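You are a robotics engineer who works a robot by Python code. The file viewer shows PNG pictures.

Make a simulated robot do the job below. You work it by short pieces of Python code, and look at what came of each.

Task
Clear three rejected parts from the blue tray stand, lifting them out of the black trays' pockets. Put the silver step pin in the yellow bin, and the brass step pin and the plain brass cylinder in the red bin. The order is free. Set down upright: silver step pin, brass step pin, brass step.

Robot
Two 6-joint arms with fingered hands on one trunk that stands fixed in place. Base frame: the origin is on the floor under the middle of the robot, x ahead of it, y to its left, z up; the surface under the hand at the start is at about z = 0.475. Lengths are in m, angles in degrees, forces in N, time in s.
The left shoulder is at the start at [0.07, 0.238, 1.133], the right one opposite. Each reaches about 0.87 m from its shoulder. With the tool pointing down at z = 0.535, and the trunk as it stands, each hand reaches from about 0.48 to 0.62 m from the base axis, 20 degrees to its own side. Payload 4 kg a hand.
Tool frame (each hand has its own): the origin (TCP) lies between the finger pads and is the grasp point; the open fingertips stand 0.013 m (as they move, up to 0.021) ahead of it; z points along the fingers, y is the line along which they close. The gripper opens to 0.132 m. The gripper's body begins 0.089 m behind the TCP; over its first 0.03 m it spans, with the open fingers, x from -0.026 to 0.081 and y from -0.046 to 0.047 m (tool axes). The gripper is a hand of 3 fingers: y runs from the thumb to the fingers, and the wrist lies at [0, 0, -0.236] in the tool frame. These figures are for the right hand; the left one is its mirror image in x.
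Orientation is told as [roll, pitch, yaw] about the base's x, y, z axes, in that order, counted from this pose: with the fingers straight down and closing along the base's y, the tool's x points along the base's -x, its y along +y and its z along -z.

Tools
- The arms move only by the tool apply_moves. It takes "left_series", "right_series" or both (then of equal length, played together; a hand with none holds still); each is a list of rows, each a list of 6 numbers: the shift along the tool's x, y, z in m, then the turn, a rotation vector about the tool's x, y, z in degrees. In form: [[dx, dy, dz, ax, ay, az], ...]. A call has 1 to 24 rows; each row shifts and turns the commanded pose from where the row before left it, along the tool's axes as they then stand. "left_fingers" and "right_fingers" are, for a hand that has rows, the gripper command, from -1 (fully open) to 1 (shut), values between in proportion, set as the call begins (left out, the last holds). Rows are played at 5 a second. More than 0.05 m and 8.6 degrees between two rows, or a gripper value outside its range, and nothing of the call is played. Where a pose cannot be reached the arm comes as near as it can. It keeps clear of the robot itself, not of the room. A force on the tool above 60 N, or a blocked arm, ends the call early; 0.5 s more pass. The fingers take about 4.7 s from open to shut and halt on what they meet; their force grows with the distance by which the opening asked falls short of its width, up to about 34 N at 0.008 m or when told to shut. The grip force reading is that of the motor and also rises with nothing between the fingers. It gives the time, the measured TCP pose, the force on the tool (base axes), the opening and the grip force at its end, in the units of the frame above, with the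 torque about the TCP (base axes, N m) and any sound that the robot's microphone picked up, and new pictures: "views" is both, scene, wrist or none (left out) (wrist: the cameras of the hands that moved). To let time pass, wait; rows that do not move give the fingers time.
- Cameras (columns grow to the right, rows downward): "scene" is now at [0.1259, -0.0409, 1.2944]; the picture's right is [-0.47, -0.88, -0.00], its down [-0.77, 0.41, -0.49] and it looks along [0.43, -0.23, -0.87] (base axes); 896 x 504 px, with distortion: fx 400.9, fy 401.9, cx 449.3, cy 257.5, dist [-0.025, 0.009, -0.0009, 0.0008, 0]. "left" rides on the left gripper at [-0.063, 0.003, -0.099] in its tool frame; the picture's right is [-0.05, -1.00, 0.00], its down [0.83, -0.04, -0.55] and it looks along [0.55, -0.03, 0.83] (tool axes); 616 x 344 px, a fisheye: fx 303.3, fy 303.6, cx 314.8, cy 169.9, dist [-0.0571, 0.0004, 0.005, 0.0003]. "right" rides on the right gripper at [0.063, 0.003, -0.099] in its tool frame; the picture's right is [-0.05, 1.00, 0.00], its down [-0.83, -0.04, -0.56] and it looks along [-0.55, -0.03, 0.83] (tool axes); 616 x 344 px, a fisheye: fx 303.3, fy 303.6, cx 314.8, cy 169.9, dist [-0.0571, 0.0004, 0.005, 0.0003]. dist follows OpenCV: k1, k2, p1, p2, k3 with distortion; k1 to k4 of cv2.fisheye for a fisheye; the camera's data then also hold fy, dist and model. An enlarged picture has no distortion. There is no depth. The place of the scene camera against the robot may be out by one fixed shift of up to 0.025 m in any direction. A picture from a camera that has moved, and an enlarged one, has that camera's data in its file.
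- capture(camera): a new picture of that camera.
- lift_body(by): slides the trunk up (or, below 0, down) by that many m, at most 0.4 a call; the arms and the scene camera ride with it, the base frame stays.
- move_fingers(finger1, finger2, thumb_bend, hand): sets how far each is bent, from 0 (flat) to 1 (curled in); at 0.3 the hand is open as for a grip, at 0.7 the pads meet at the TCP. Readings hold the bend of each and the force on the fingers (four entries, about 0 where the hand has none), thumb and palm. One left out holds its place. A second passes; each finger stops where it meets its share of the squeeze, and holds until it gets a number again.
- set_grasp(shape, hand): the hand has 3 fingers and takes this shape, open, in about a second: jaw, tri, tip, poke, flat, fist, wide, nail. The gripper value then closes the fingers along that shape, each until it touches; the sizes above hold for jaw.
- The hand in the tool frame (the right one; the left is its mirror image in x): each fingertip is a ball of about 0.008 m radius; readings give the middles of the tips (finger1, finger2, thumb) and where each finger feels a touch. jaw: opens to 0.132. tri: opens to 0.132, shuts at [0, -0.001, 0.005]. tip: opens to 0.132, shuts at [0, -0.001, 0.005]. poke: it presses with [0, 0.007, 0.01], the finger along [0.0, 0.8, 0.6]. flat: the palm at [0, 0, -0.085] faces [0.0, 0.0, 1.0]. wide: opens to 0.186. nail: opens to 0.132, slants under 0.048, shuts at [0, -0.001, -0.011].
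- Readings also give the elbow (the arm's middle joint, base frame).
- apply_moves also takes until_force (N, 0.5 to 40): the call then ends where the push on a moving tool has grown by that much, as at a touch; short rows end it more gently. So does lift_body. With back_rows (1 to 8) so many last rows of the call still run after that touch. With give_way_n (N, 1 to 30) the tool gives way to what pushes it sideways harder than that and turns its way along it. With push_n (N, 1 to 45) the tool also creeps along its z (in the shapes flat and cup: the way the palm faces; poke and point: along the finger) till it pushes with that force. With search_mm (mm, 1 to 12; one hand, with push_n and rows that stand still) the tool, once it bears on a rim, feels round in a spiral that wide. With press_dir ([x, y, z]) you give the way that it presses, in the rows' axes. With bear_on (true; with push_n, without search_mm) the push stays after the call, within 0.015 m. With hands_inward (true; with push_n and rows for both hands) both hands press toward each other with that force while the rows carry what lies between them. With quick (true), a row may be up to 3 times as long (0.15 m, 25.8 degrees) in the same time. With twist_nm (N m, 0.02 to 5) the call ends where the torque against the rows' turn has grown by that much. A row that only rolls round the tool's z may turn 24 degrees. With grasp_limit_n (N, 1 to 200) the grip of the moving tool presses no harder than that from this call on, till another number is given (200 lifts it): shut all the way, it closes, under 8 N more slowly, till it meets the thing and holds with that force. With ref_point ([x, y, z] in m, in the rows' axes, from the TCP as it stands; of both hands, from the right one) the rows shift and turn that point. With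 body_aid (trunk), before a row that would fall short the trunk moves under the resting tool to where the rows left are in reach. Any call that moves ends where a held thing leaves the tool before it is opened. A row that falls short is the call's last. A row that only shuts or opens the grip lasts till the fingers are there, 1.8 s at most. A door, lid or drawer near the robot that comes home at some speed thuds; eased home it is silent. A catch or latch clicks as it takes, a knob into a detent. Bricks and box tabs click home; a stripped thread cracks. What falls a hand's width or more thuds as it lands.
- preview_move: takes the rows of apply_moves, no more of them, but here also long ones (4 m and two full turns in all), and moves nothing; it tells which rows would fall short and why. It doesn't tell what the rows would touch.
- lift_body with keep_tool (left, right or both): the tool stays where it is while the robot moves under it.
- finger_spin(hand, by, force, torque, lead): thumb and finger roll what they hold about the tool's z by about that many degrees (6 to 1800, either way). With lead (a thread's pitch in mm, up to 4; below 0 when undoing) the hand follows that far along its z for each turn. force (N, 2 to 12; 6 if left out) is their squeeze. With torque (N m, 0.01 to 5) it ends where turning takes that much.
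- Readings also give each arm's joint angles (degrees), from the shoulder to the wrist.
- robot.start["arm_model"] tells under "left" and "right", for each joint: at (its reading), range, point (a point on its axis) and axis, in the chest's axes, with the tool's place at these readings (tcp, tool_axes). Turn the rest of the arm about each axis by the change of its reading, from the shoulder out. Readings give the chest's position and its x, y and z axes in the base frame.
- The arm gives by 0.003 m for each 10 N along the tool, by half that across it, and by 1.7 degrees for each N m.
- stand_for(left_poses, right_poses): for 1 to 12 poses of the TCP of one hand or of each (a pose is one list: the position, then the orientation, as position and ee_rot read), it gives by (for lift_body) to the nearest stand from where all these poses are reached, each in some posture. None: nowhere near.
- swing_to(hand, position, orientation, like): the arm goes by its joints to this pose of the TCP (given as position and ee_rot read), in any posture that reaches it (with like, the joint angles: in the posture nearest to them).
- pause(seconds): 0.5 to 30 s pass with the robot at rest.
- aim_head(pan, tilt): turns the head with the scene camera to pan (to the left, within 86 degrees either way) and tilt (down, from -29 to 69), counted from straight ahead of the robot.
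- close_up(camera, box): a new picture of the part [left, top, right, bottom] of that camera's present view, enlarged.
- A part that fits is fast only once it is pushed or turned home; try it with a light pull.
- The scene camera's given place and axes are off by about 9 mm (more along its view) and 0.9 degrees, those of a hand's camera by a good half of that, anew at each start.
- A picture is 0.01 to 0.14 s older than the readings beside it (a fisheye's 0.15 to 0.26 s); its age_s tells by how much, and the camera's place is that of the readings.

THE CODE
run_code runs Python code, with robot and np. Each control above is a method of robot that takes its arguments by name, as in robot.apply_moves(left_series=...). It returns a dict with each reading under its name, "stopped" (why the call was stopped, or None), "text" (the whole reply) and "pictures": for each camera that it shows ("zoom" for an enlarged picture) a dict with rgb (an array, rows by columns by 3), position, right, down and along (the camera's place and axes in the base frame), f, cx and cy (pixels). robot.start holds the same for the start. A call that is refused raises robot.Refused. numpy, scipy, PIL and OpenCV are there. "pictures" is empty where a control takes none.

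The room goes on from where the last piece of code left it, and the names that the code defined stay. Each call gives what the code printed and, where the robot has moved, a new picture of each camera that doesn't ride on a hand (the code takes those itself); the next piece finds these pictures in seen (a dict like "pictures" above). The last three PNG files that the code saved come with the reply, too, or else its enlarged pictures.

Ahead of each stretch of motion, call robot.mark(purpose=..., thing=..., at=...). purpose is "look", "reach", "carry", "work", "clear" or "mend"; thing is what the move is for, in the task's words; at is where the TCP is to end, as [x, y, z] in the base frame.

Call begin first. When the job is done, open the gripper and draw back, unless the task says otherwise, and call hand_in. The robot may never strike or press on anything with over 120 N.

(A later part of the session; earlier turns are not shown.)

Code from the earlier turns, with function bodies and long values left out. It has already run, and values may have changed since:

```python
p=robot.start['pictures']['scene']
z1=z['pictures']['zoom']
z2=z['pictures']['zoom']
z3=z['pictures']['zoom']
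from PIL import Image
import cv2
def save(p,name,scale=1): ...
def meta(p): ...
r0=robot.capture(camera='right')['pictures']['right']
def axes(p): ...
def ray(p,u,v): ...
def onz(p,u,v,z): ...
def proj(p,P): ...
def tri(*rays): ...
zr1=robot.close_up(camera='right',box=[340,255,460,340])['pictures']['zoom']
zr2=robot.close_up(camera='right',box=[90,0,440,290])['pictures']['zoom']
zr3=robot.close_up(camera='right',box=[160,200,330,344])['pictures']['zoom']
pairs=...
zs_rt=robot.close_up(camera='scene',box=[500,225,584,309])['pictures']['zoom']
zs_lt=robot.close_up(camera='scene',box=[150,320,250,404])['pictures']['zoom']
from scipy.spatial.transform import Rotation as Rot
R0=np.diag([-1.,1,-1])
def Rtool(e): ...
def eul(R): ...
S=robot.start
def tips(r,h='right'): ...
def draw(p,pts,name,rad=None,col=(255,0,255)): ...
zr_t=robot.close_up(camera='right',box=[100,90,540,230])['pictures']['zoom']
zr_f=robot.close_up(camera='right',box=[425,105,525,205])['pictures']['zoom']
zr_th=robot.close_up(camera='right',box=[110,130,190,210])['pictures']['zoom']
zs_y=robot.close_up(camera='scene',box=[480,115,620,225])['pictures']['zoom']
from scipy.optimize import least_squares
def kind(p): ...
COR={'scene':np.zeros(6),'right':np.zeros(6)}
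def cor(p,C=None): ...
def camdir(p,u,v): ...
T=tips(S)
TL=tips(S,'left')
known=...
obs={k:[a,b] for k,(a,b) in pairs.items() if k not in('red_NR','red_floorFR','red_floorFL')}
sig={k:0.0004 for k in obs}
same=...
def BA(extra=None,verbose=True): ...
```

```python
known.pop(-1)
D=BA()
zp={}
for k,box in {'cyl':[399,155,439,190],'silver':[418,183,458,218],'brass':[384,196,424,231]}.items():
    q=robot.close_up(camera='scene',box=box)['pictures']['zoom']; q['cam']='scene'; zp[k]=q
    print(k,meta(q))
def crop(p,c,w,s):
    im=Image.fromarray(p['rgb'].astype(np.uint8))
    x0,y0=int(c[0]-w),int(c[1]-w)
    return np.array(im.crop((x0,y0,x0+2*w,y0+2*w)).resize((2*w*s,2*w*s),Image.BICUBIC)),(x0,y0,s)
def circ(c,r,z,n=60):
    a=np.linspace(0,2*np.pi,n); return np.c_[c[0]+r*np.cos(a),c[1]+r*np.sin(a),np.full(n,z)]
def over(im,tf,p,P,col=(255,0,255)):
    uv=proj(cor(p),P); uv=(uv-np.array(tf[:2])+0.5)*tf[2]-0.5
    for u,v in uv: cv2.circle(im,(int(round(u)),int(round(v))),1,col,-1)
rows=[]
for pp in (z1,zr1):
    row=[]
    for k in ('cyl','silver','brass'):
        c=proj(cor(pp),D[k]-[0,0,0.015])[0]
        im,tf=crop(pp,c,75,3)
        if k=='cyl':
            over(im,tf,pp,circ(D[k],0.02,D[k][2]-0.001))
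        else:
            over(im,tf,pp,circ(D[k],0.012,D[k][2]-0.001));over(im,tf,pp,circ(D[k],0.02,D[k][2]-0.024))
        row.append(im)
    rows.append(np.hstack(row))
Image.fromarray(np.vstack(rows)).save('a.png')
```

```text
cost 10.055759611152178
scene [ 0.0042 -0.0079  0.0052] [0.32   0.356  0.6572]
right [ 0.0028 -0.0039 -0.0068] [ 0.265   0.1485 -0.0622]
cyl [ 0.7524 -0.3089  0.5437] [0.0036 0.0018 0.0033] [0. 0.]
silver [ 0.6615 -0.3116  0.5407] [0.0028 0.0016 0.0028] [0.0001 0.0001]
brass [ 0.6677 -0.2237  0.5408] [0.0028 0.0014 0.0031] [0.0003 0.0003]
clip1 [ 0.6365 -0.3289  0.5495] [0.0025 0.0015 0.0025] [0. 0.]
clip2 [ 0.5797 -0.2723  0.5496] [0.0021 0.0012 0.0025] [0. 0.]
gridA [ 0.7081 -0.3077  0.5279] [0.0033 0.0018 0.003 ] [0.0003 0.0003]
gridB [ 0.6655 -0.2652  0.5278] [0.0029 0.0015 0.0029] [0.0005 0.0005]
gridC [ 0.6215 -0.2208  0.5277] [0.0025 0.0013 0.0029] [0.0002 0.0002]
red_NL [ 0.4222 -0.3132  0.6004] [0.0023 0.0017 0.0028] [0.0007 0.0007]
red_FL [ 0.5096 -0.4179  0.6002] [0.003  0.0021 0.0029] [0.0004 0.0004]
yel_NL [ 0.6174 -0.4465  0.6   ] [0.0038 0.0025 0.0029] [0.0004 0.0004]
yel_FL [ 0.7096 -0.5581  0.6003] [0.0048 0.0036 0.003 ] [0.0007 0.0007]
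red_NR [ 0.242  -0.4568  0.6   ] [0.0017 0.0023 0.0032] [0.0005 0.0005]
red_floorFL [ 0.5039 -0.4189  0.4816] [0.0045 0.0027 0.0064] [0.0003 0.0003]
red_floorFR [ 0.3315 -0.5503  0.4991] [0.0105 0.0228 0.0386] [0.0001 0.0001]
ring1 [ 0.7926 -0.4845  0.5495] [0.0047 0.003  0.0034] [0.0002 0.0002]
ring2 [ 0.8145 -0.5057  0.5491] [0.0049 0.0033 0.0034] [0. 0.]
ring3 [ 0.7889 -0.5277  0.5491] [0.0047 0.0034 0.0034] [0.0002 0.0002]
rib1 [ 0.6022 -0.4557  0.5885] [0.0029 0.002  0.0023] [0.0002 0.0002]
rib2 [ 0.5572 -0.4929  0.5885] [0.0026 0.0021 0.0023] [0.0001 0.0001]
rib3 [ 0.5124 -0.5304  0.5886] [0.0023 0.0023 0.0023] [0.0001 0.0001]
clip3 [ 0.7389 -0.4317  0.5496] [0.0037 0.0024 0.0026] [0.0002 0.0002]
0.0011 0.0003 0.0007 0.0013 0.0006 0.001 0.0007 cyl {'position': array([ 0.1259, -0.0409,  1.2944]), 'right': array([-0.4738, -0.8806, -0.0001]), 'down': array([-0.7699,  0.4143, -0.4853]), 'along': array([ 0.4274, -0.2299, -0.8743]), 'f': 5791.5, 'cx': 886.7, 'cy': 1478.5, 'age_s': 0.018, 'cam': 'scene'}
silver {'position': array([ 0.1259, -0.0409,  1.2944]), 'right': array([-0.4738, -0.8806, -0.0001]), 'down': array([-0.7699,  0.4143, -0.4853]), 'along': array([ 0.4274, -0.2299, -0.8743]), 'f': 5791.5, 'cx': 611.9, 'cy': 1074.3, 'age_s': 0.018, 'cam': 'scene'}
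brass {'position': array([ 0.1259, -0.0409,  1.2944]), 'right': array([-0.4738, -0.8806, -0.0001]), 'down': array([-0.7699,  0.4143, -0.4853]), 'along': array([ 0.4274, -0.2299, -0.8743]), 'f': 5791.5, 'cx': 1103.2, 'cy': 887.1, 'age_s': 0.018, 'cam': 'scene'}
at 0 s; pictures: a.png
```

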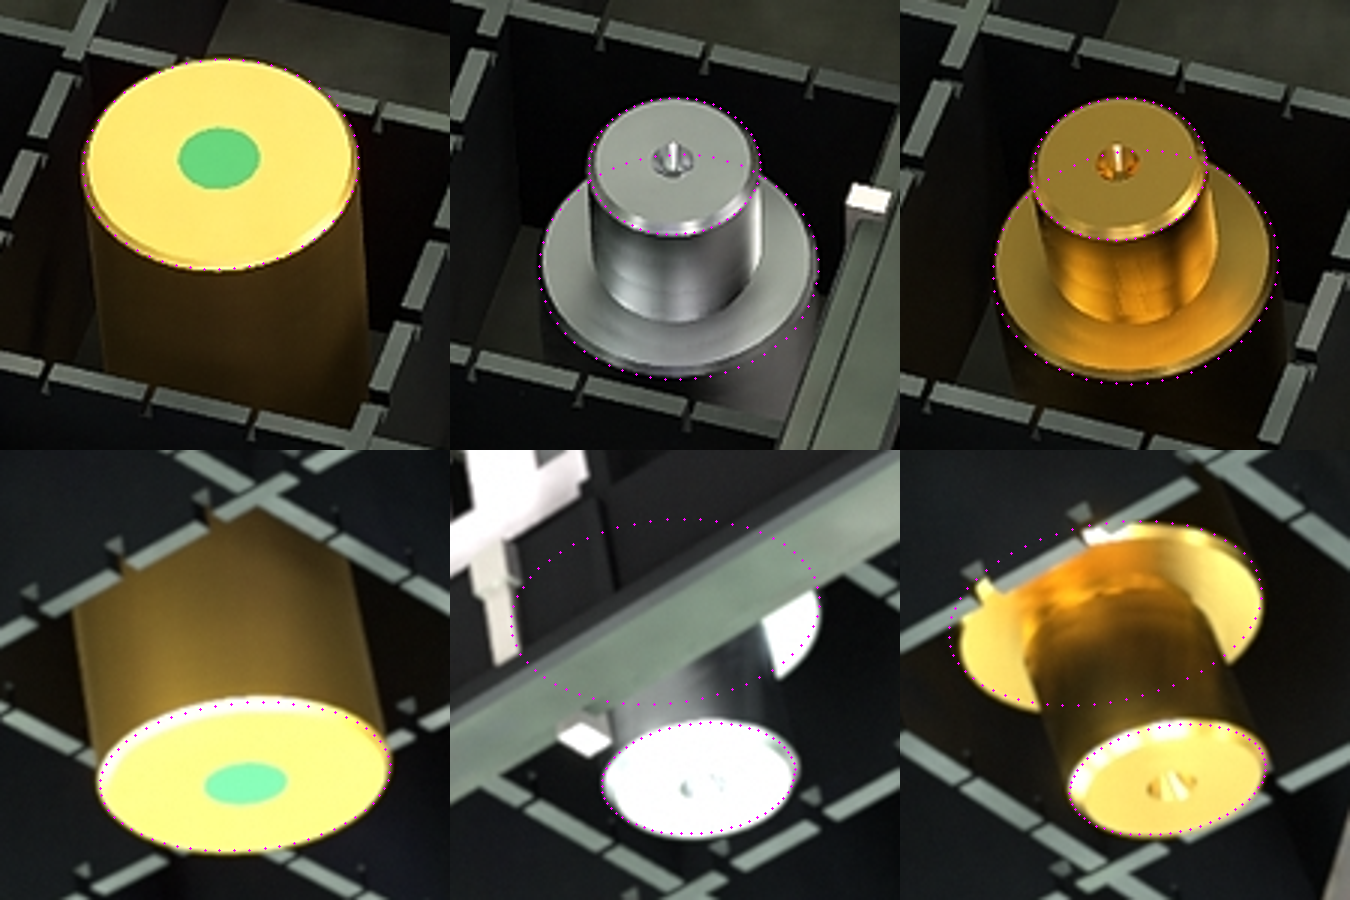

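```python
AM=S['arm_model']['right']
Aat=np.array(AM['at']);Apt=np.array(AM['point']);Aax=np.array(AM['axis']);Arng=np.array(AM['range'])
CH=np.array(S['chest position']);CA=np.array(S['chest axes']).T
def fk(q,dz=0):
    R=np.eye(3);t=np.zeros(3);pts=[]
    for i in range(7):
        pts.append(R@Apt[i]+t)
        if i==2: continue
        Ri=Rot.from_rotvec(Aax[i]/np.linalg.norm(Aax[i])*np.radians(q[i]-Aat[i])).as_matrix()
        t=t+R@(Apt[i]-Ri@Apt[i]);R=R@Ri
    W=lambda v:CA@v+CH+[0,0,dz]
    return W(R@np.array(AM['tcp'])+t),CA@R@np.array(AM['tool_axes']).T,np.array([W(v) for v in pts])
print(fk(Aat)[0],fk(Aat)[2])
idx=[0,1,3,4,5,6]
def ik(P,R,dz,q0=None):
    q0=Aat.copy() if q0 is None else np.array(q0,float)
    def f(x):
        q=np.zeros(7);q[idx]=x;a,b,_=fk(q,dz)
        return np.r_[(a-P)*10,Rot.from_matrix(b@R.T).as_rotvec()*3]
    lo=Arng[idx,0].copy();lo[2]=11;hi=Arng[idx,1].copy();lo[4]=-170;hi[4]=170
    s=least_squares(f,np.clip(q0[idx],lo+.1,hi-.1),bounds=(lo,hi))
    q=np.zeros(7);q[idx]=s.x
    return q,np.linalg.norm(fk(q,dz)[0]-P)
def Ryt(yaw,tilt=0,az=None):
    # tool leaning so that the fingers point toward azimuth az
    az=yaw if az is None else az
    a=np.radians(az); ax=np.array([np.sin(a),-np.cos(a),0])
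    return Rot.from_rotvec(ax*np.radians(tilt)).as_matrix()@Rtool([0,0,yaw])
print(Ryt(0,20)[:,2],eul(Ryt(0,20)))
poses={'silver':([0.6615,-0.3116,0.546],Ryt(45)),'silver up':([0.6615,-0.3116,0.69],Ryt(45)),
'yel up':([0.585,-0.565,0.69],Ryt(48)),'yel':([0.585,-0.565,0.546],Ryt(48)),
'brass':([0.6677,-0.2237,0.546],Ryt(45)),
'red up':([0.42,-0.40,0.69],Ryt(48)),'red up2':([0.42,-0.40,0.64],Ryt(48)),'red':([0.42,-0.40,0.546],Ryt(48)),
'cyl14':([0.7495,-0.3086,0.549],Ryt(-6,14)),'cyl17':([0.7495,-0.3086,0.549],Ryt(-6,17)),'cyl20':([0.7495,-0.3086,0.549],Ryt(-6,20)),
'redc up':([0.36,-0.45,0.66],Ryt(-38,16)),'redc':([0.36,-0.45,0.549],Ryt(-38,16))}
for dz in (-0.1,-0.15,-0.2,-0.25,-0.3,-0.36):
    print('dz',dz)
    for k,(P,R) in poses.items():
        q,e=ik(np.array(P),R,dz,[30,30,0,70,30,-90,0])
        print('  ',k,np.round(q[idx]),round(e,4),'elbow',np.round(fk(q,dz)[2][3],2))
```

```text
[ 0.3169 -0.3947  0.6896] [[ 0.0691 -0.1676  1.1328]
 [ 0.0691 -0.2374  1.1328]
 [ 0.0503 -0.3228  1.0931]
 [ 0.0335 -0.5225  0.9877]
 [ 0.1306 -0.4969  0.9562]
 [ 0.3168 -0.3947  0.926 ]
 [ 0.3169 -0.3946  0.871 ]]
[ 0.342   0.     -0.9397] [  0. -20.   0.]
dz -0.1
   silver [  61.    7.   11.    3.  -72. -142.] 0.0056 elbow [ 0.36 -0.27  0.91]
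   silver up [  56.    8.   47.    4. -104. -140.] 0.0 elbow [ 0.35 -0.28  0.88]
   yel up [  56.   34.   38.   19.  -98. -164.] 0.0 elbow [ 0.31 -0.42  0.91]
   yel [  57.   30.   11.   16.  -71. -169.] 0.0142 elbow [ 0.32 -0.4   0.91]
   brass [  62.   -1.   11.   -1.  -72. -134.] 0.0067 elbow [ 0.37 -0.23  0.91]
   red up [   8.   46.  113.   51. -113. -120.] 0.0 elbow [ 0.13 -0.47  0.82]
   red up2 [   4.   42.  109.   44. -109. -125.] 0.0 elbow [ 0.12 -0.45  0.8 ]
   red [   1.   32.   98.   33.  -98. -133.] 0.0 elbow [ 0.1  -0.41  0.76]
   cyl14 [ 62.   6.  11.   3. -56. -90.] 0.0275 elbow [ 0.36 -0.27  0.91]
   cyl17 [ 61.   6.  11.   3. -53. -90.] 0.0208 elbow [ 0.36 -0.27  0.9 ]
   cyl20 [ 61.   6.  11.   3. -50. -90.] 0.0143 elbow [ 0.36 -0.27  0.9 ]
   redc up [-31.  90. 126.  53. -66.  -4.] 0.0176 elbow [ 0.09 -0.56  1.02]
   redc [-26.  54. 115.  33. -72. -28.] 0.0 elbow [ 0.01 -0.5   0.85]
dz -0.15
   silver [  56.    7.   30.    4.  -87. -141.] 0.0 elbow [ 0.35 -0.28  0.83]
   silver up [  59.    8.   51.    4. -110. -140.] 0.0 elbow [ 0.36 -0.28  0.84]
   yel up [  58.   35.   43.   18. -105. -164.] 0.0 elbow [ 0.31 -0.42  0.87]
   yel [  62.   31.   11.   14.  -77. -169.] 0.0028 elbow [ 0.33 -0.4   0.88]
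   brass [  57.   -1.   28.   -1.  -86. -134.] 0.0 elbow [ 0.36 -0.23  0.84]
   red up [  14.   50.  115.   58. -119. -116.] 0.0 elbow [ 0.15 -0.48  0.79]
   red up2 [   8.   46.  113.   51. -113. -120.] 0.0 elbow [ 0.13 -0.47  0.77]
   red [   2.   37.  105.   39. -104. -129.] 0.0 elbow [ 0.11 -0.43  0.73]
   cyl14 [ 66.   6.  11.   2. -61. -90.] 0.0144 elbow [ 0.37 -0.27  0.88]
   cyl17 [ 66.   6.  11.   2. -59. -90.] 0.0074 elbow [ 0.37 -0.27  0.88]
   cyl20 [ 65.   6.  11.   2. -56. -90.] 0.0004 elbow [ 0.37 -0.27  0.88]
   redc up [-21.  90. 129.  60. -76.  -6.] 0.0289 elbow [ 0.1  -0.56  0.97]
   redc [-33.  75. 122.  44. -65. -12.] 0.0 elbow [ 0.05 -0.55  0.9 ]
dz -0.2
   silver [  55.    7.   42.    4.  -97. -141.] 0.0 elbow [ 0.35 -0.28  0.77]
   silver up [  63.    8.   52.    4. -116. -140.] 0.0 elbow [ 0.37 -0.28  0.82]
   yel up [  63.   35.   45.   16. -111. -164.] 0.0 elbow [ 0.32 -0.42  0.84]
   yel [  56.   33.   31.   18.  -91. -166.] 0.0 elbow [ 0.31 -0.41  0.81]
   brass [  56.   -1.   41.   -1.  -96. -134.] 0.0 elbow [ 0.35 -0.23  0.78]
   red up [  21.   52.  116.   63. -125. -113.] 0.0 elbow [ 0.17 -0.49  0.76]
   red up2 [  14.   50.  115.   58. -119. -116.] 0.0 elbow [ 0.15 -0.48  0.74]
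   red [   5.   42.  110.   45. -109. -124.] 0.0 elbow [ 0.12 -0.45  0.7 ]
   cyl14 [ 70.   6.  11.   2. -67. -90.] 0.0046 elbow [ 0.38 -0.27  0.85]
   cyl17 [ 64.   6.  23.   2. -70. -89.] 0.0 elbow [ 0.37 -0.27  0.82]
   cyl20 [ 57.   6.  35.   3. -73. -89.] 0.0 elbow [ 0.35 -0.27  0.79]
   redc up [-10.  90. 130.  68. -85.  -9.] 0.0354 elbow [ 0.1  -0.56  0.93]
   redc [-33.  90. 126.  52. -64.  -3.] 0.0143 elbow [ 0.09 -0.56  0.92]
dz -0.25
   silver [  56.    8.   48.    4. -105. -140.] 0.0 elbow [ 0.35 -0.28  0.73]
   silver up [  68.    8.   52.    3. -120. -141.] 0.0 elbow [ 0.38 -0.28  0.79]
   yel up [  69.   35.   44.   13. -116. -165.] 0.0 elbow [ 0.32 -0.42  0.82]
   yel [  56.   34.   39.   19.  -99. -164.] 0.0 elbow [ 0.31 -0.42  0.76]
   brass [  57.   -1.   47.   -1. -104. -134.] 0.0 elbow [ 0.35 -0.23  0.73]
   red up [  29.   51.  116.   67. -133. -111.] 0.0 elbow [ 0.19 -0.48  0.72]
   red up2 [  21.   52.  116.   63. -125. -113.] 0.0 elbow [ 0.17 -0.49  0.71]
   red [   9.   47.  113.   52. -114. -120.] 0.0 elbow [ 0.13 -0.47  0.67]
   cyl14 [ 69.   6.  22.   2. -78. -90.] 0.0 elbow [ 0.38 -0.27  0.8 ]
   cyl17 [ 62.   6.  35.   3. -81. -89.] 0.0 elbow [ 0.37 -0.27  0.76]
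   cyl20 [ 58.   6.  43.   3. -81. -89.] 0.0 elbow [ 0.35 -0.27  0.74]
   redc up [  1.  90. 131.  76. -93. -11.] 0.0373 elbow [ 0.1  -0.56  0.88]
   redc [-23.  90. 128.  59. -74.  -6.] 0.0269 elbow [ 0.1  -0.56  0.87]
dz -0.3
   silver [  59.    8.   51.    4. -111. -140.] 0.0 elbow [ 0.36 -0.28  0.7 ]
   silver up [  75.    8.   49.    2. -123. -141.] 0.0 elbow [ 0.38 -0.28  0.78]
   yel up [  77.   34.   40.    8. -119. -167.] 0.0 elbow [ 0.33 -0.42  0.8 ]
   yel [  59.   35.   43.   18. -106. -164.] 0.0 elbow [ 0.31 -0.42  0.72]
   brass [  60.   -1.   50.   -1. -111. -134.] 0.0 elbow [ 0.36 -0.23  0.7 ]
   red up [  39.   47.  114.   68. -142. -109.] 0.0 elbow [ 0.23 -0.47  0.68]
   red up2 [  29.   51.  116.   67. -133. -111.] 0.0 elbow [ 0.19 -0.48  0.67]
   red [  14.   50.  115.   59. -119. -116.] 0.0 elbow [ 0.15 -0.48  0.64]
   cyl14 [ 70.   6.  31.   2. -86. -89.] 0.0 elbow [ 0.38 -0.27  0.75]
   cyl17 [ 64.   6.  40.   3. -88. -89.] 0.0 elbow [ 0.37 -0.27  0.72]
   cyl20 [ 60.   7.  47.   3. -88. -89.] 0.0 elbow [ 0.36 -0.27  0.7 ]
   redc up [  12.   90.  130.   83. -101.  -14.] 0.0345 elbow [ 0.1  -0.56  0.84]
   redc [-12.  90. 130.  66. -83.  -8.] 0.0344 elbow [ 0.1  -0.56  0.83]
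dz -0.36
   silver [  65.    8.   52.    4. -117. -140.] 0.0 elbow [ 0.37 -0.28  0.66]
   silver up [  84.    7.   41.    1. -125. -142.] 0.0 elbow [ 0.39 -0.28  0.77]
   yel up [  89.   33.   30.    0. -119. -170.] 0.0 elbow [ 0.34 -0.41  0.8 ]
   yel [  65.   35.   45.   16. -113. -165.] 0.0 elbow [ 0.32 -0.42  0.69]
   brass [  65.   -1.   52.   -1. -117. -134.] 0.0 elbow [ 0.37 -0.23  0.67]
   red up [  52.   42.  109.   68. -153. -108.] 0.0 elbow [ 0.28 -0.45  0.65]
   red up2 [  41.   47.  113.   69. -144. -109.] 0.0 elbow [ 0.24 -0.47  0.63]
   red [  23.   51.  116.   65. -127. -112.] 0.0 elbow [ 0.18 -0.49  0.6 ]
   cyl14 [ 74.   6.  33.   2. -93. -89.] 0.0 elbow [ 0.38 -0.27  0.71]
   cyl17 [ 69.   6.  42.   2. -94. -89.] 0.0 elbow [ 0.38 -0.27  0.69]
   cyl20 [ 65.   7.  49.   3. -95. -89.] 0.0 elbow [ 0.37 -0.27  0.67]
   redc up [  25.   90.  128.   90. -109.  -17.] 0.0249 elbow [ 0.1  -0.56  0.79]
   redc [  1.  90. 131.  75. -93. -11.] 0.0373 elbow [ 0.1  -0.56  0.77]
at 0 s; pictures: none, as the robot has not moved
```

```python
def onplane(p,u,v,P0,n):
    o,d=ray(cor(p),u,v); n=np.array(n,float); return o+d*((np.array(P0)-o)@n)/(d@n)
def vert(p,u,v,P):
    return tri(ray(cor(p),u,v),(np.array(P,float),np.array([0,0,1.])))
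# pocket floor
g=onz(cor(z1),327,175,0.5278);print('grid',g)
ga=np.array([1,-1,0])/2**.5; gb=np.array([1,1,0])/2**.5
print('tray floor',onplane(z1,390,260,g-gb*0.0013,gb), onplane(z1,390,260,g-ga*0.0013,ga))
U=np.array([0.768,0.641,0]);V=np.array([0.641,-0.768,0])
print('red front top',onplane(zr2,417,446,D['red_FL'],V),onplane(zr2,522,378,D['red_NL'],V),onplane(zr2,470,412,D['red_FL'],U))
for nm,uv in {'NR':(272,118),'FR':(131,320),'FL':(412,502),'NL':(553,418)}.items(): print('red rim',nm,onz(cor(zr2),*uv,0.600))
for nm,uv in {'FR':(234,261),'FL':(413,406),'NL':(493,348)}.items(): print('red floor',nm,onz(cor(zr2),*uv,0.479))
print('yel floor FL',onplane(zs_y,270,222,D['yel_FL']-V*0.003,V))
print('yel base NL',onplane(zs_y,193,404,D['yel_NL'],V), 'red base NL',onplane(zs_rt,135,388,D['red_NL'],V))
RC=np.array([0.3758,-0.4374,0])
for dz in (-0.13,-0.15):
  for P in [[0.6677,-0.2237,0.546],[0.6677,-0.2237,0.64],[0.56,-0.29,0.65],RC+U*0.13+[0,0,0.645],RC+U*0.07+V*0.005+[0,0,0.64],RC+U*0.02+V*0.01+[0,0,0.62],RC-U*0.03+V*0.01+[0,0,0.58],RC-U*0.03+V*0.01+[0,0,0.546]]:
    q,e=ik(np.array(P),Ryt(0),dz,[30,30,0,70,30,-90,0]); print(dz,np.array(P),np.round(q[idx]),round(e,4))
```

```text
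grid [ 0.7515 -0.2636  0.5278]
tray floor [ 0.7883 -0.3023  0.403 ] [ 0.7325 -0.2807  0.4787]
red front top [ 0.5145 -0.4138  0.5312] [ 0.4024 -0.3297  0.5783] [ 0.4634 -0.3626  0.5422]
red rim NR [ 0.2429 -0.4569  0.6   ]
red rim FR [ 0.3341 -0.5661  0.6   ]
red rim FL [ 0.5095 -0.4159  0.6   ]
red rim NL [ 0.4222 -0.3112  0.6   ]
red floor FR [ 0.3372 -0.5614  0.479 ]
red floor FL [ 0.5057 -0.4189  0.479 ]
red floor NL [ 0.4355 -0.334   0.479 ]
yel floor FL [ 0.705  -0.5579  0.4802]
yel base NL [ 0.6153 -0.4483  0.4792] red base NL [ 0.4206 -0.3145  0.4683]
-0.13 [ 0.6677 -0.2237  0.546 ] [ 62.  -1.  17.  -1. -78. -89.] 0.0
-0.13 [ 0.6677 -0.2237  0.64  ] [  56.   -1.   44.   -1. -100.  -89.] 0.0
-0.13 [ 0.56 -0.29  0.65] [  34.    8.   86.    8. -120.  -91.] 0.0
-0.13 [ 0.4756 -0.3541  0.645 ] [  19.   25.  104.   28. -122.  -83.] 0.0
-0.13 [ 0.4328 -0.3964  0.64  ] [  10.   41.  109.   45. -114.  -76.] 0.0
-0.13 [ 0.3976 -0.4323  0.62  ] [ -3.  56. 111.  57. -99. -72.] 0.0
-0.13 [ 0.3592 -0.4643  0.58  ] [-20.  72. 110.  66. -77. -70.] 0.0
-0.13 [ 0.3592 -0.4643  0.546 ] [-17.  61. 106.  58. -82. -76.] 0.0
-0.15 [ 0.6677 -0.2237  0.546 ] [ 57.  -1.  28.  -1. -86. -89.] 0.0
-0.15 [ 0.6677 -0.2237  0.64  ] [  57.   -1.   46.   -1. -103.  -89.] 0.0
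-0.15 [ 0.56 -0.29  0.65] [  36.    8.   87.    8. -122.  -91.] 0.0
-0.15 [ 0.4756 -0.3541  0.645 ] [  21.   26.  105.   30. -124.  -82.] 0.0
-0.15 [ 0.4328 -0.3964  0.64  ] [  11.   42.  111.   47. -116.  -75.] 0.0
-0.15 [ 0.3976 -0.4323  0.62  ] [ -2.  59. 113.  61. -99. -70.] 0.0
-0.15 [ 0.3592 -0.4643  0.58  ] [-25.  83. 112.  74. -69. -66.] 0.0
-0.15 [ 0.3592 -0.4643  0.546 ] [-18.  66. 109.  62. -80. -73.] 0.0
at 0 s; pictures: none, as the robot has not moved
```

```python
from scipy.interpolate import BSpline
CMD={'P':np.array(S['right_position'],float),'R':Rtool([0,0,0.1]),'dz':0.0}
def path(ctrl,vmax=0.18,wmax=35,acc=0.35,n=None,start=None,acc_end=None):
    # clamped B-spline through control poses [(P,R),...] from the commanded pose
    P0,Rs=(CMD['P'],CMD['R']) if start is None else start
    C=np.array([np.r_[P0,0,0,0]]+[np.r_[P,Rot.from_matrix(R@Rs.T).as_rotvec()] for P,R in ctrl])
    k=min(2,len(C)-1); t=np.r_[[0]*k,np.linspace(0,1,len(C)-k+1),[1]*k]
    X=BSpline(t,C,k)(np.linspace(0,1,801))
    dX=np.diff(X,axis=0)
    ds=np.maximum(np.linalg.norm(dX[:,:3],axis=1),np.degrees(np.linalg.norm(dX[:,3:],axis=1))*vmax/wmax)+1e-9
    s=np.r_[0,np.cumsum(ds)]; sm=(s[1:]+s[:-1])/2
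    v=np.minimum(vmax,np.minimum(np.sqrt(2*acc*sm),np.sqrt(2*(acc_end or acc)*(s[-1]-sm))))
    tt=np.r_[0,np.cumsum(ds/v)]
    n=n or max(1,int(np.ceil(tt[-1]/0.2)))
    out=[]
    for ti in np.linspace(0,tt[-1],n+1)[1:]:
        x=np.array([np.interp(ti,tt,X[:,j]) for j in range(6)])
        out.append((x[:3],Rot.from_rotvec(x[3:]).as_matrix()@Rs))
    return out
def torows(ps):
    P,R=CMD['P'],CMD['R'];rows=[]
    for P2,R2 in ps:
        rows.append([float(a) for a in np.r_[R.T@(P2-P),np.degrees(Rot.from_matrix(R.T@R2).as_rotvec())]]);P,R=P2,R2
    return rows
def check(ps,dz=None,q=None):
    dz=CMD['dz'] if dz is None else dz
    q=LAST['right_joint angles'] if q is None else q
    for P,R in ps:
        q,e=ik(P,R,dz,q); print(P,np.round(eul(R),1),np.round(q[idx]),round(e,4))
LAST=S
def show(r):
    global LAST; LAST=r
    for k in ['stopped','t','right_position','right_ee_rot','right_wrist_force','right_moment','right_finger_gap','right_gripper_force','right_bend','right_finger forces','right_fingertips','right_joint angles','chest position']:
        if k in r: print(k,r[k])
    for k in r:
        if k not in S: print('*',k,r[k])
def go(ps,**kw):
    r=robot.apply_moves(right_series=torows(ps),**kw)
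    if r['stopped']: CMD['P']=np.array(r['right_position'],float);CMD['R']=ps[-1][1] if kw.get('until_force') else Rtool(r['right_ee_rot'])
    else: CMD['P'],CMD['R']=ps[-1]
    show(r); print('cmd',CMD['P'],np.round(eul(CMD['R']),1)); return r
tgt=np.array([D['brass'][0],D['brass'][1]-0.0015,0.722])
ps=path([(np.array([0.52,-0.31,0.683]),Ryt(0)),(tgt,Ryt(0))],n=17)
check(ps)
print(robot.preview_move(right_series=torows(ps))['text'])
print(robot.stand_for(right_poses=[[0.6677,-0.2237,0.544,0,0,0],[0.6615,-0.3116,0.544,0,0,45],[0.565,-0.565,0.544,0,0,30]])['text'])
for th in (12,13,14,15,17):
    print(th,robot.stand_for(right_poses=[[0.7495,-0.3086,0.549]+list(eul(Ryt(-6,th)))])['text'])
```

```text
[ 0.3229 -0.3929  0.6879] [0.  0.  0.1] [-23.  59. 121.  52. -85. -63.] 0.0
[ 0.3356 -0.3875  0.6876] [0.  0.  0.1] [-18.  53. 120.  49. -91. -67.] 0.0
[ 0.3561 -0.3787  0.6874] [0.  0.  0.1] [-12.  44. 117.  44. -98. -71.] 0.0
[ 0.3817 -0.3676  0.6875] [0.  0.  0.1] [  -5.   36.  114.   37. -104.  -76.] 0.0
[ 0.4074 -0.3562  0.688 ] [0.  0.  0.1] [   0.   29.  110.   31. -108.  -80.] 0.0
[ 0.433  -0.3446  0.6889] [0. 0. 0.] [   6.   24.  106.   25. -110.  -83.] 0.0
[ 0.4585 -0.3328  0.6902] [0. 0. 0.] [  10.   19.  101.   20. -111.  -86.] 0.0
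[ 0.4839 -0.3209  0.692 ] [0. 0. 0.] [  15.   15.   96.   16. -111.  -88.] 0.0
[ 0.5092 -0.3087  0.6943] [0. 0. 0.] [  20.   12.   91.   12. -110.  -90.] 0.0
[ 0.5343 -0.2963  0.697 ] [0. 0. 0.] [  24.    9.   85.    9. -109.  -91.] 0.0
[ 0.5592 -0.2838  0.7003] [0. 0. 0.] [  29.    6.   79.    6. -108.  -91.] 0.0
[ 0.584  -0.271   0.7042] [0. 0. 0.] [  34.    4.   72.    4. -106.  -91.] 0.0
[ 0.6085 -0.258   0.7086] [0. 0. 0.] [  39.    2.   64.    2. -103.  -91.] 0.0
[ 0.6327 -0.2449  0.7136] [0. 0. 0.] [  45.    1.   55.    1. -100.  -90.] 0.0
[ 0.6517 -0.2343  0.718 ] [0. 0. 0.] [ 50.  -0.  46.  -0. -96. -90.] 0.0
[ 0.6633 -0.2277  0.7209] [0. 0. 0.] [ 54.  -1.  39.  -1. -93. -89.] 0.0
[ 0.6677 -0.2252  0.722 ] [ 0.  0. -0.] [ 56.  -1.  36.  -1. -92. -89.] 0.0
every row is in reach
right fingertips at the last pose, as now bent (base frame): [[0.656, -0.152, 0.719], [0.68, -0.152, 0.719], [0.667, -0.301, 0.72]]
by: -0.3
12 by: None
13 by: None
14 by: None
15 by: None
17 by: None
at 0 s; pictures: scene
```

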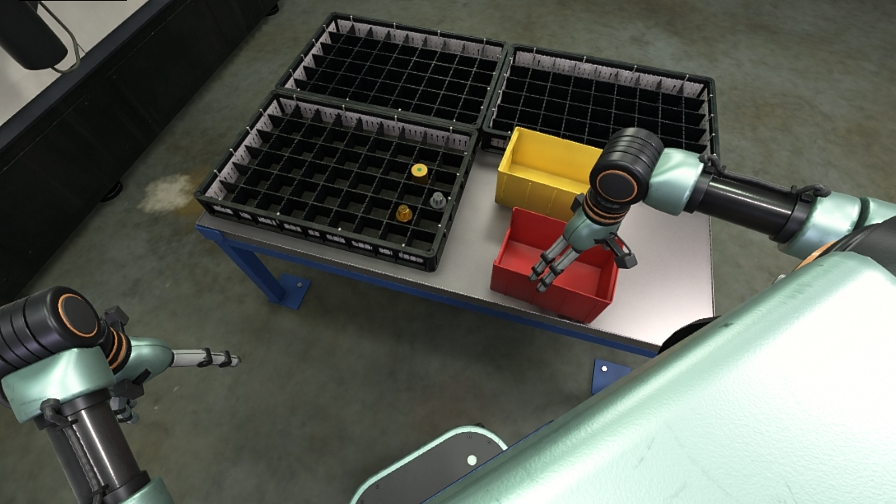

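```python
def pv(P,R,dz):
    P=np.array(P,float)-[0,0,dz-CMD['dz']]
    mid=(np.array([0.62,-0.28,0.70+CMD['dz']]),R)
    t=robot.preview_move(right_series=torows([mid,(P,R)]))['text']
    q,e=ik(P,R,CMD['dz'],[30,30,0,70,30,-90,0])
    print(np.round(eul(R)),dz,np.round(q[idx]),round(e,4),'|',t.split('right fingertips')[0].strip())
for dz in (-0.12,-0.14,-0.16,-0.18): pv([0.6677,-0.2252,0.544],Ryt(0),dz)
for th in (12,14,16,18,20):
    for dz in (-0.27,-0.33): pv([0.7495,-0.3086,0.549],Ryt(-6,th),dz)
for th in (18,20,22,25):
    print(th,robot.stand_for(right_poses=[[0.7495,-0.3086,0.549]+list(eul(Ryt(-6,th)))])['text'])
```

```text
[0. 0. 0.] -0.12 [ 63.  -1.  11.  -1. -74. -89.] 0.0022 | right hand would fall short: row 2 (row 2: the arm is stretched; short by 0.003 m and 0.0 degrees; the last pose is in reach with the trunk moved by -0.05 m; with body_aid the robot looks for a place from which the rows are in reach)
[0. 0. 0.] -0.14 [ 59.  -1.  23.  -1. -82. -89.] 0.0 | every row is in reach
[0. 0. 0.] -0.16 [ 57.  -1.  31.  -1. -88. -89.] 0.0 | every row is in reach
[0. 0. 0.] -0.18 [ 56.  -1.  36.  -1. -92. -89.] 0.0 | every row is in reach
[  0. -12.  -6.] -0.27 [ 77.   6.  11.   1. -76. -90.] 0.0009 | every row is in reach
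[  0. -12.  -6.] -0.33 [ 77.   6.  23.   1. -87. -90.] 0.0 | every row is in reach
[ -0. -14.  -6.] -0.27 [ 69.   6.  27.   2. -82. -89.] 0.0 | every row is in reach
[ -0. -14.  -6.] -0.33 [ 72.   6.  32.   2. -90. -89.] 0.0 | every row is in reach
[  0. -16.  -6.] -0.27 [ 65.   6.  35.   2. -83. -89.] 0.0 | every row is in reach
[  0. -16.  -6.] -0.33 [ 68.   6.  39.   2. -91. -89.] 0.0 | every row is in reach
[  0. -18.  -6.] -0.27 [ 61.   6.  40.   3. -84. -89.] 0.0 | every row is in reach
[  0. -18.  -6.] -0.33 [ 65.   6.  44.   3. -92. -89.] 0.0 | every row is in reach
[  0. -20.  -6.] -0.27 [ 59.   6.  45.   3. -84. -89.] 0.0 | every row is in reach
[  0. -20.  -6.] -0.33 [ 63.   7.  49.   3. -92. -89.] 0.0 | every row is in reach
18 by: None
20 by: -0.3
22 by: -0.3
25 by: -0.3
at 0 s; pictures: scene
```

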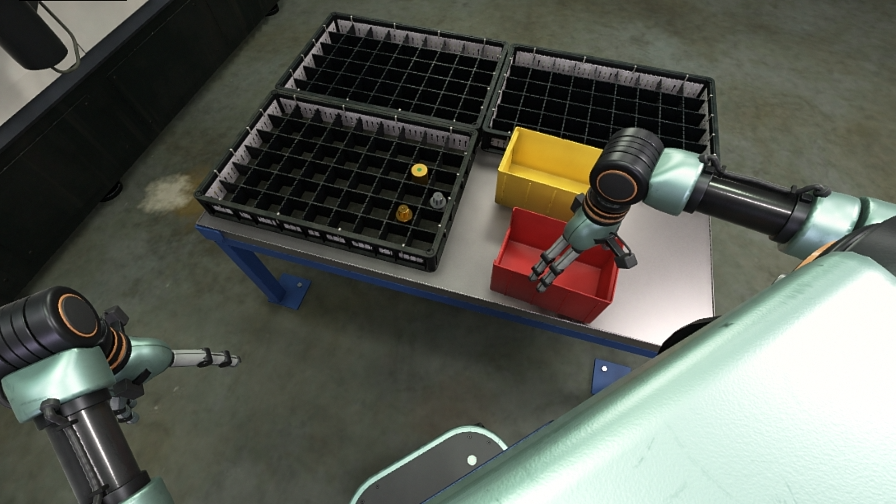

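```python
tgt=np.array([D['brass'][0],D['brass'][1]-0.0015,0.73])
ps=path([(np.array([0.52,-0.31,0.686]),Ryt(0)),(tgt,Ryt(0))],n=17)
robot.mark(purpose='reach',thing='brass step pin',at=[0.668,-0.225,0.544])
r=go(ps,right_fingers=0.55)
def zoom_at(cam,P,w,h=None):
    full=robot.capture(camera=cam)['pictures'][cam];full['cam']=cam
    u,v=proj(cor(full),P)[0]; h=h or w
    H,W=full['rgb'].shape[:2]
    box=[int(max(0,u-w/2)),int(max(0,v-h/2)),int(min(W,u+w/2)),int(min(H,v+h/2))]
    q=robot.close_up(camera=cam,box=box)['pictures']['zoom'];q['cam']=cam
    return q,full
h1,h1f=zoom_at('right',[0.69,-0.275,0.535],190)
save(h1f,'a.png',2); save(h1,'b.png',2)
for k in ['cyl','silver','brass','gridA','gridB','gridC','clip1','clip2']: print(k,proj(cor(h1),D[k])*2+0.5)
R1=r
```

```text
stopped None
t 4.0
right_position [0.6689, -0.2255, 0.7317]
right_ee_rot [0.0, 0.2, 0.2]
right_wrist_force [-0.5, 0.2, 0.0]
right_moment [0.01, -0.02, 0.0]
right_finger_gap 0.0293
right_gripper_force 0.0
right_bend [0.61, 0.61, 0.61]
right_finger forces [0.0, 0.0, 0.0, 0.1, 0.0, 0.1]
right_fingertips [[0.0121, 0.0229, 0.0048], [-0.0124, 0.0228, 0.0043], [-0.0003, -0.0237, 0.0034]]
right_joint angles [55.1, -1.2, 0.0, 39.4, -0.6, -94.5, -89.2]
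chest position [0.003, 0.0002, 1.1329]
* right joints allow a turn about the tool's z of [260.0, -80.0]
cmd [ 0.6677 -0.2252  0.73  ] [ 0.  0. -0.]
cyl [[ 579.0816 1015.3954]]
silver [[473.9108 564.4122]]
brass [[962.1578 575.3569]]
gridA [[560.6219 786.2919]]
gridB [[741.6854 557.7926]]
gridC [[966.0623 277.8593]]
clip1 [[324.5858 426.6135]]
clip2 [[600.2674 -16.5899]]
at 4 s; pictures: scene, a.png, b.png
```

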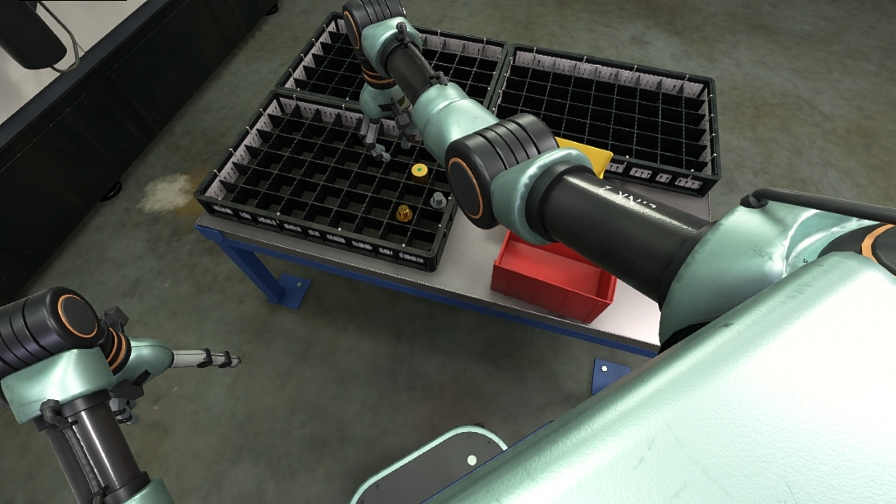

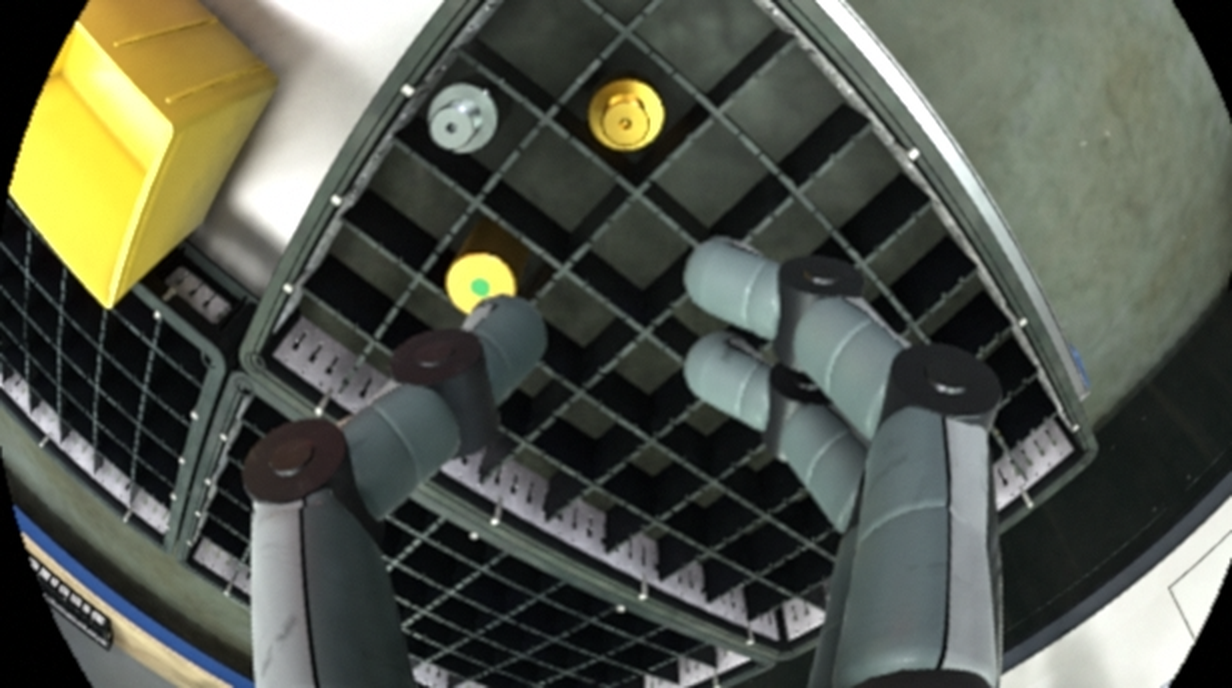

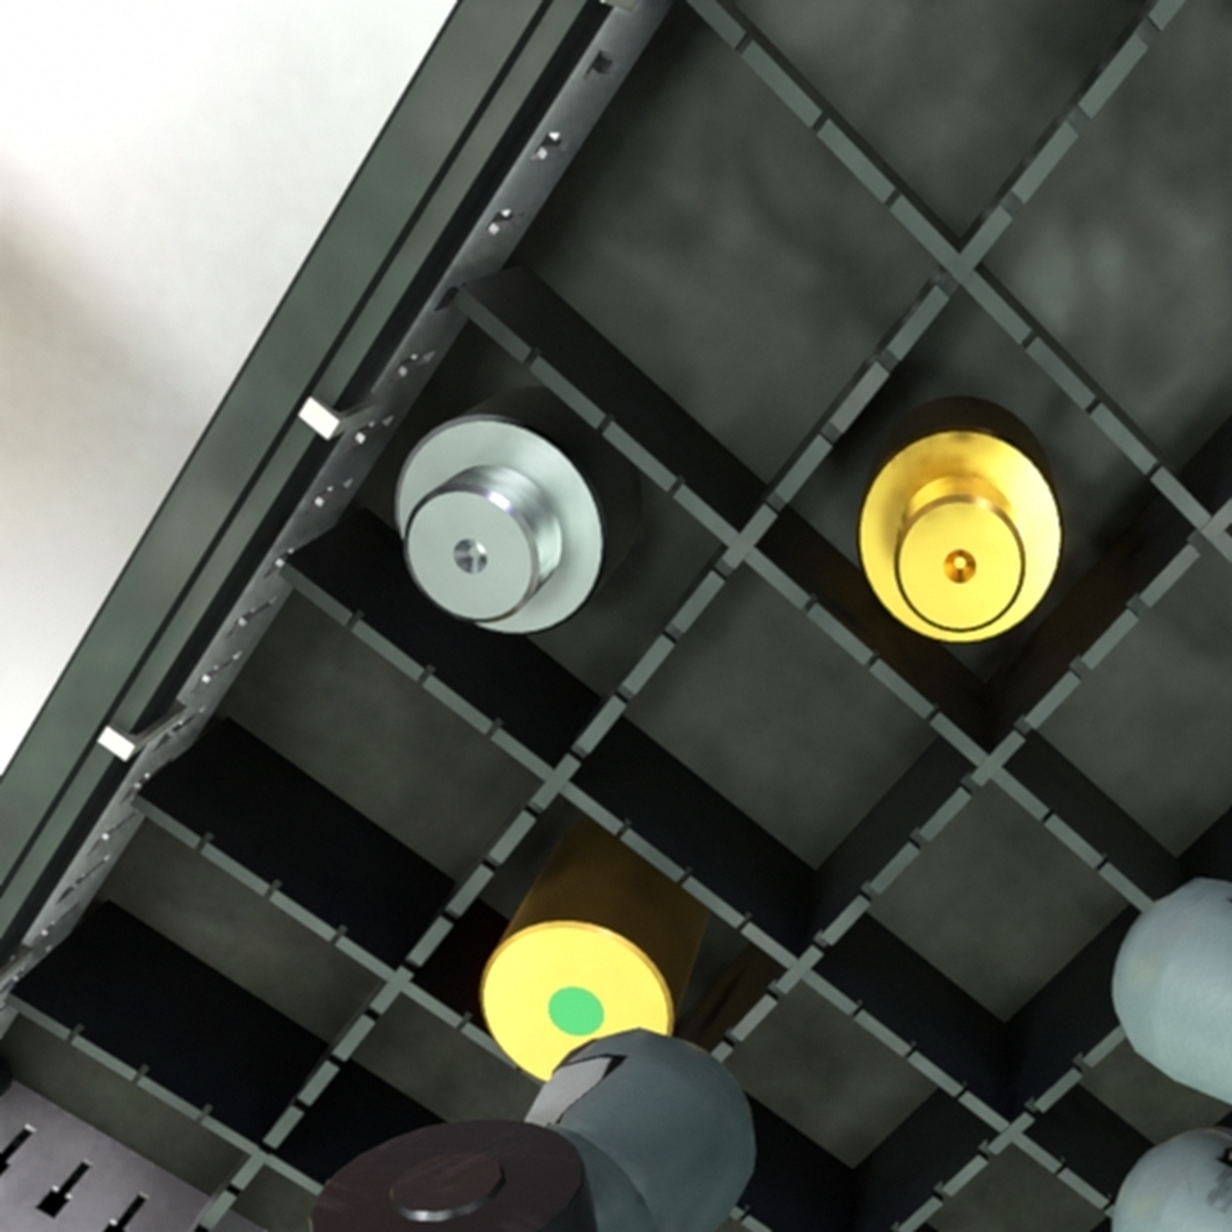

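```python
def add(k,p,u,v,s=2,sg=0.0004):
    obs.setdefault(k,[]).append((p,(u-0.5)/s,(v-0.5)/s)); sig.setdefault(k,sg)
for k,uv in {'cyl':(576,1011),'silver':(470,556),'brass':(959.5,566),'gridA':(556,781),'gridB':(739,549),'gridC':(960,265),'clip1':(320,418)}.items(): add(k,h1,*uv)
add('gridD',h1,986,769); obs['gridD'].append((z1,276,283))
add('gridE',h1,800,969); obs['gridE'].append((z1,327,175))
add('clip4',h1,117,742); obs['clip4'].append((z1,633,137))
same[2]=(['gridA','gridB','gridC','gridD','gridE'],0.0003)
same[1]=(['clip1','clip2','clip3','clip4'],0.0005)
ht,_=zoom_at('right',tips(R1).mean(0)+[0,-0.008,0],190)
save(ht,'a.png',2); print(proj(cor(ht),tips(R1))*2+0.5, ht['f'])
D=BA()
q=robot.close_up(camera='scene',box=[480,30,730,210])['pictures']['zoom'];q['cam']='scene';zs_far=q;save(q,'b.png',1.5)
```

```text
[[971.2494 448.7373]
 [957.97   744.3803]
 [306.4595 643.8594]] 899.7
cost 17.141108303850977
scene [ 0.0062 -0.0072  0.0062] [0.3779 0.2399 0.7131]
right [ 0.0028 -0.004  -0.0068] [ 0.1678  0.2264 -0.0647]
cyl [ 0.751  -0.3085  0.5454] [0.0009 0.0009 0.0015] [0.0001 0.     0.0001]
silver [ 0.6603 -0.3113  0.5424] [0.0008 0.0008 0.0013] [0.0002 0.0001 0.0002]
brass [ 0.6662 -0.2237  0.5426] [0.0009 0.0008 0.0014] [0.0005 0.0003 0.0002]
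clip1 [ 0.6355 -0.3285  0.551 ] [0.0008 0.0008 0.0011] [0.     0.0001 0.0001]
clip2 [ 0.5789 -0.2722  0.5511] [0.0008 0.0007 0.0012] [0. 0.]
gridA [ 0.7068 -0.3074  0.5296] [0.0009 0.0009 0.0013] [0.0003 0.0004 0.0001]
gridB [ 0.6641 -0.2649  0.5295] [0.0008 0.0008 0.0013] [0.0004 0.0005 0.0002]
gridC [ 0.6201 -0.2211  0.5296] [0.0008 0.0008 0.0013] [0.0005 0.0002 0.0004]
red_NL [ 0.4217 -0.3131  0.6015] [0.0022 0.0016 0.0025] [0.0006 0.0006]
red_FL [ 0.5088 -0.4174  0.6013] [0.0027 0.0018 0.0026] [0.0004 0.0004]
yel_NL [ 0.6164 -0.4459  0.6012] [0.0032 0.0019 0.0026] [0.0004 0.0004]
yel_FL [ 0.7083 -0.557   0.6014] [0.0037 0.0025 0.0026] [0.0006 0.0006]
red_NR [ 0.2422 -0.4561  0.601 ] [0.0017 0.0021 0.003 ] [0.0006 0.0006]
red_floorFL [ 0.5034 -0.4182  0.4831] [0.004  0.0023 0.006 ] [0.0003 0.0003]
red_floorFR [ 0.3316 -0.5492  0.5   ] [0.0102 0.0221 0.0377] [0.0002 0.0002]
ring1 [ 0.791  -0.4835  0.5512] [0.0022 0.0013 0.0022] [0.0001 0.0001]
ring2 [ 0.8128 -0.5047  0.5508] [0.0023 0.0014 0.0022] [0.0001 0.0001]
ring3 [ 0.7872 -0.5265  0.5508] [0.0023 0.0014 0.0022] [0.0001 0.0001]
rib1 [ 0.6011 -0.455   0.5898] [0.0018 0.0011 0.0018] [0.0002 0.0002]
rib2 [ 0.5562 -0.492   0.5898] [0.0017 0.0012 0.0018] [0.0001 0.0001]
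rib3 [ 0.5115 -0.5293  0.5898] [0.0017 0.0014 0.0018] [0.0001 0.0001]
clip3 [ 0.7377 -0.431   0.5511] [0.0017 0.0013 0.0013] [0.0003 0.0003]
gridD [ 0.7084 -0.2197  0.5294] [0.0009 0.001  0.0013] [0.0005 0.0005]
gridE [ 0.7509 -0.2631  0.5295] [0.0011 0.001  0.0013] [0.0005 0.0005]
clip4 [ 0.6879 -0.381   0.551 ] [0.0009 0.001  0.0012] [0. 0.]
0.0011 0.0005 0.0006 0.0012 0.0006 0.0013 0.0008
at 4 s; pictures: a.png, b.png
```

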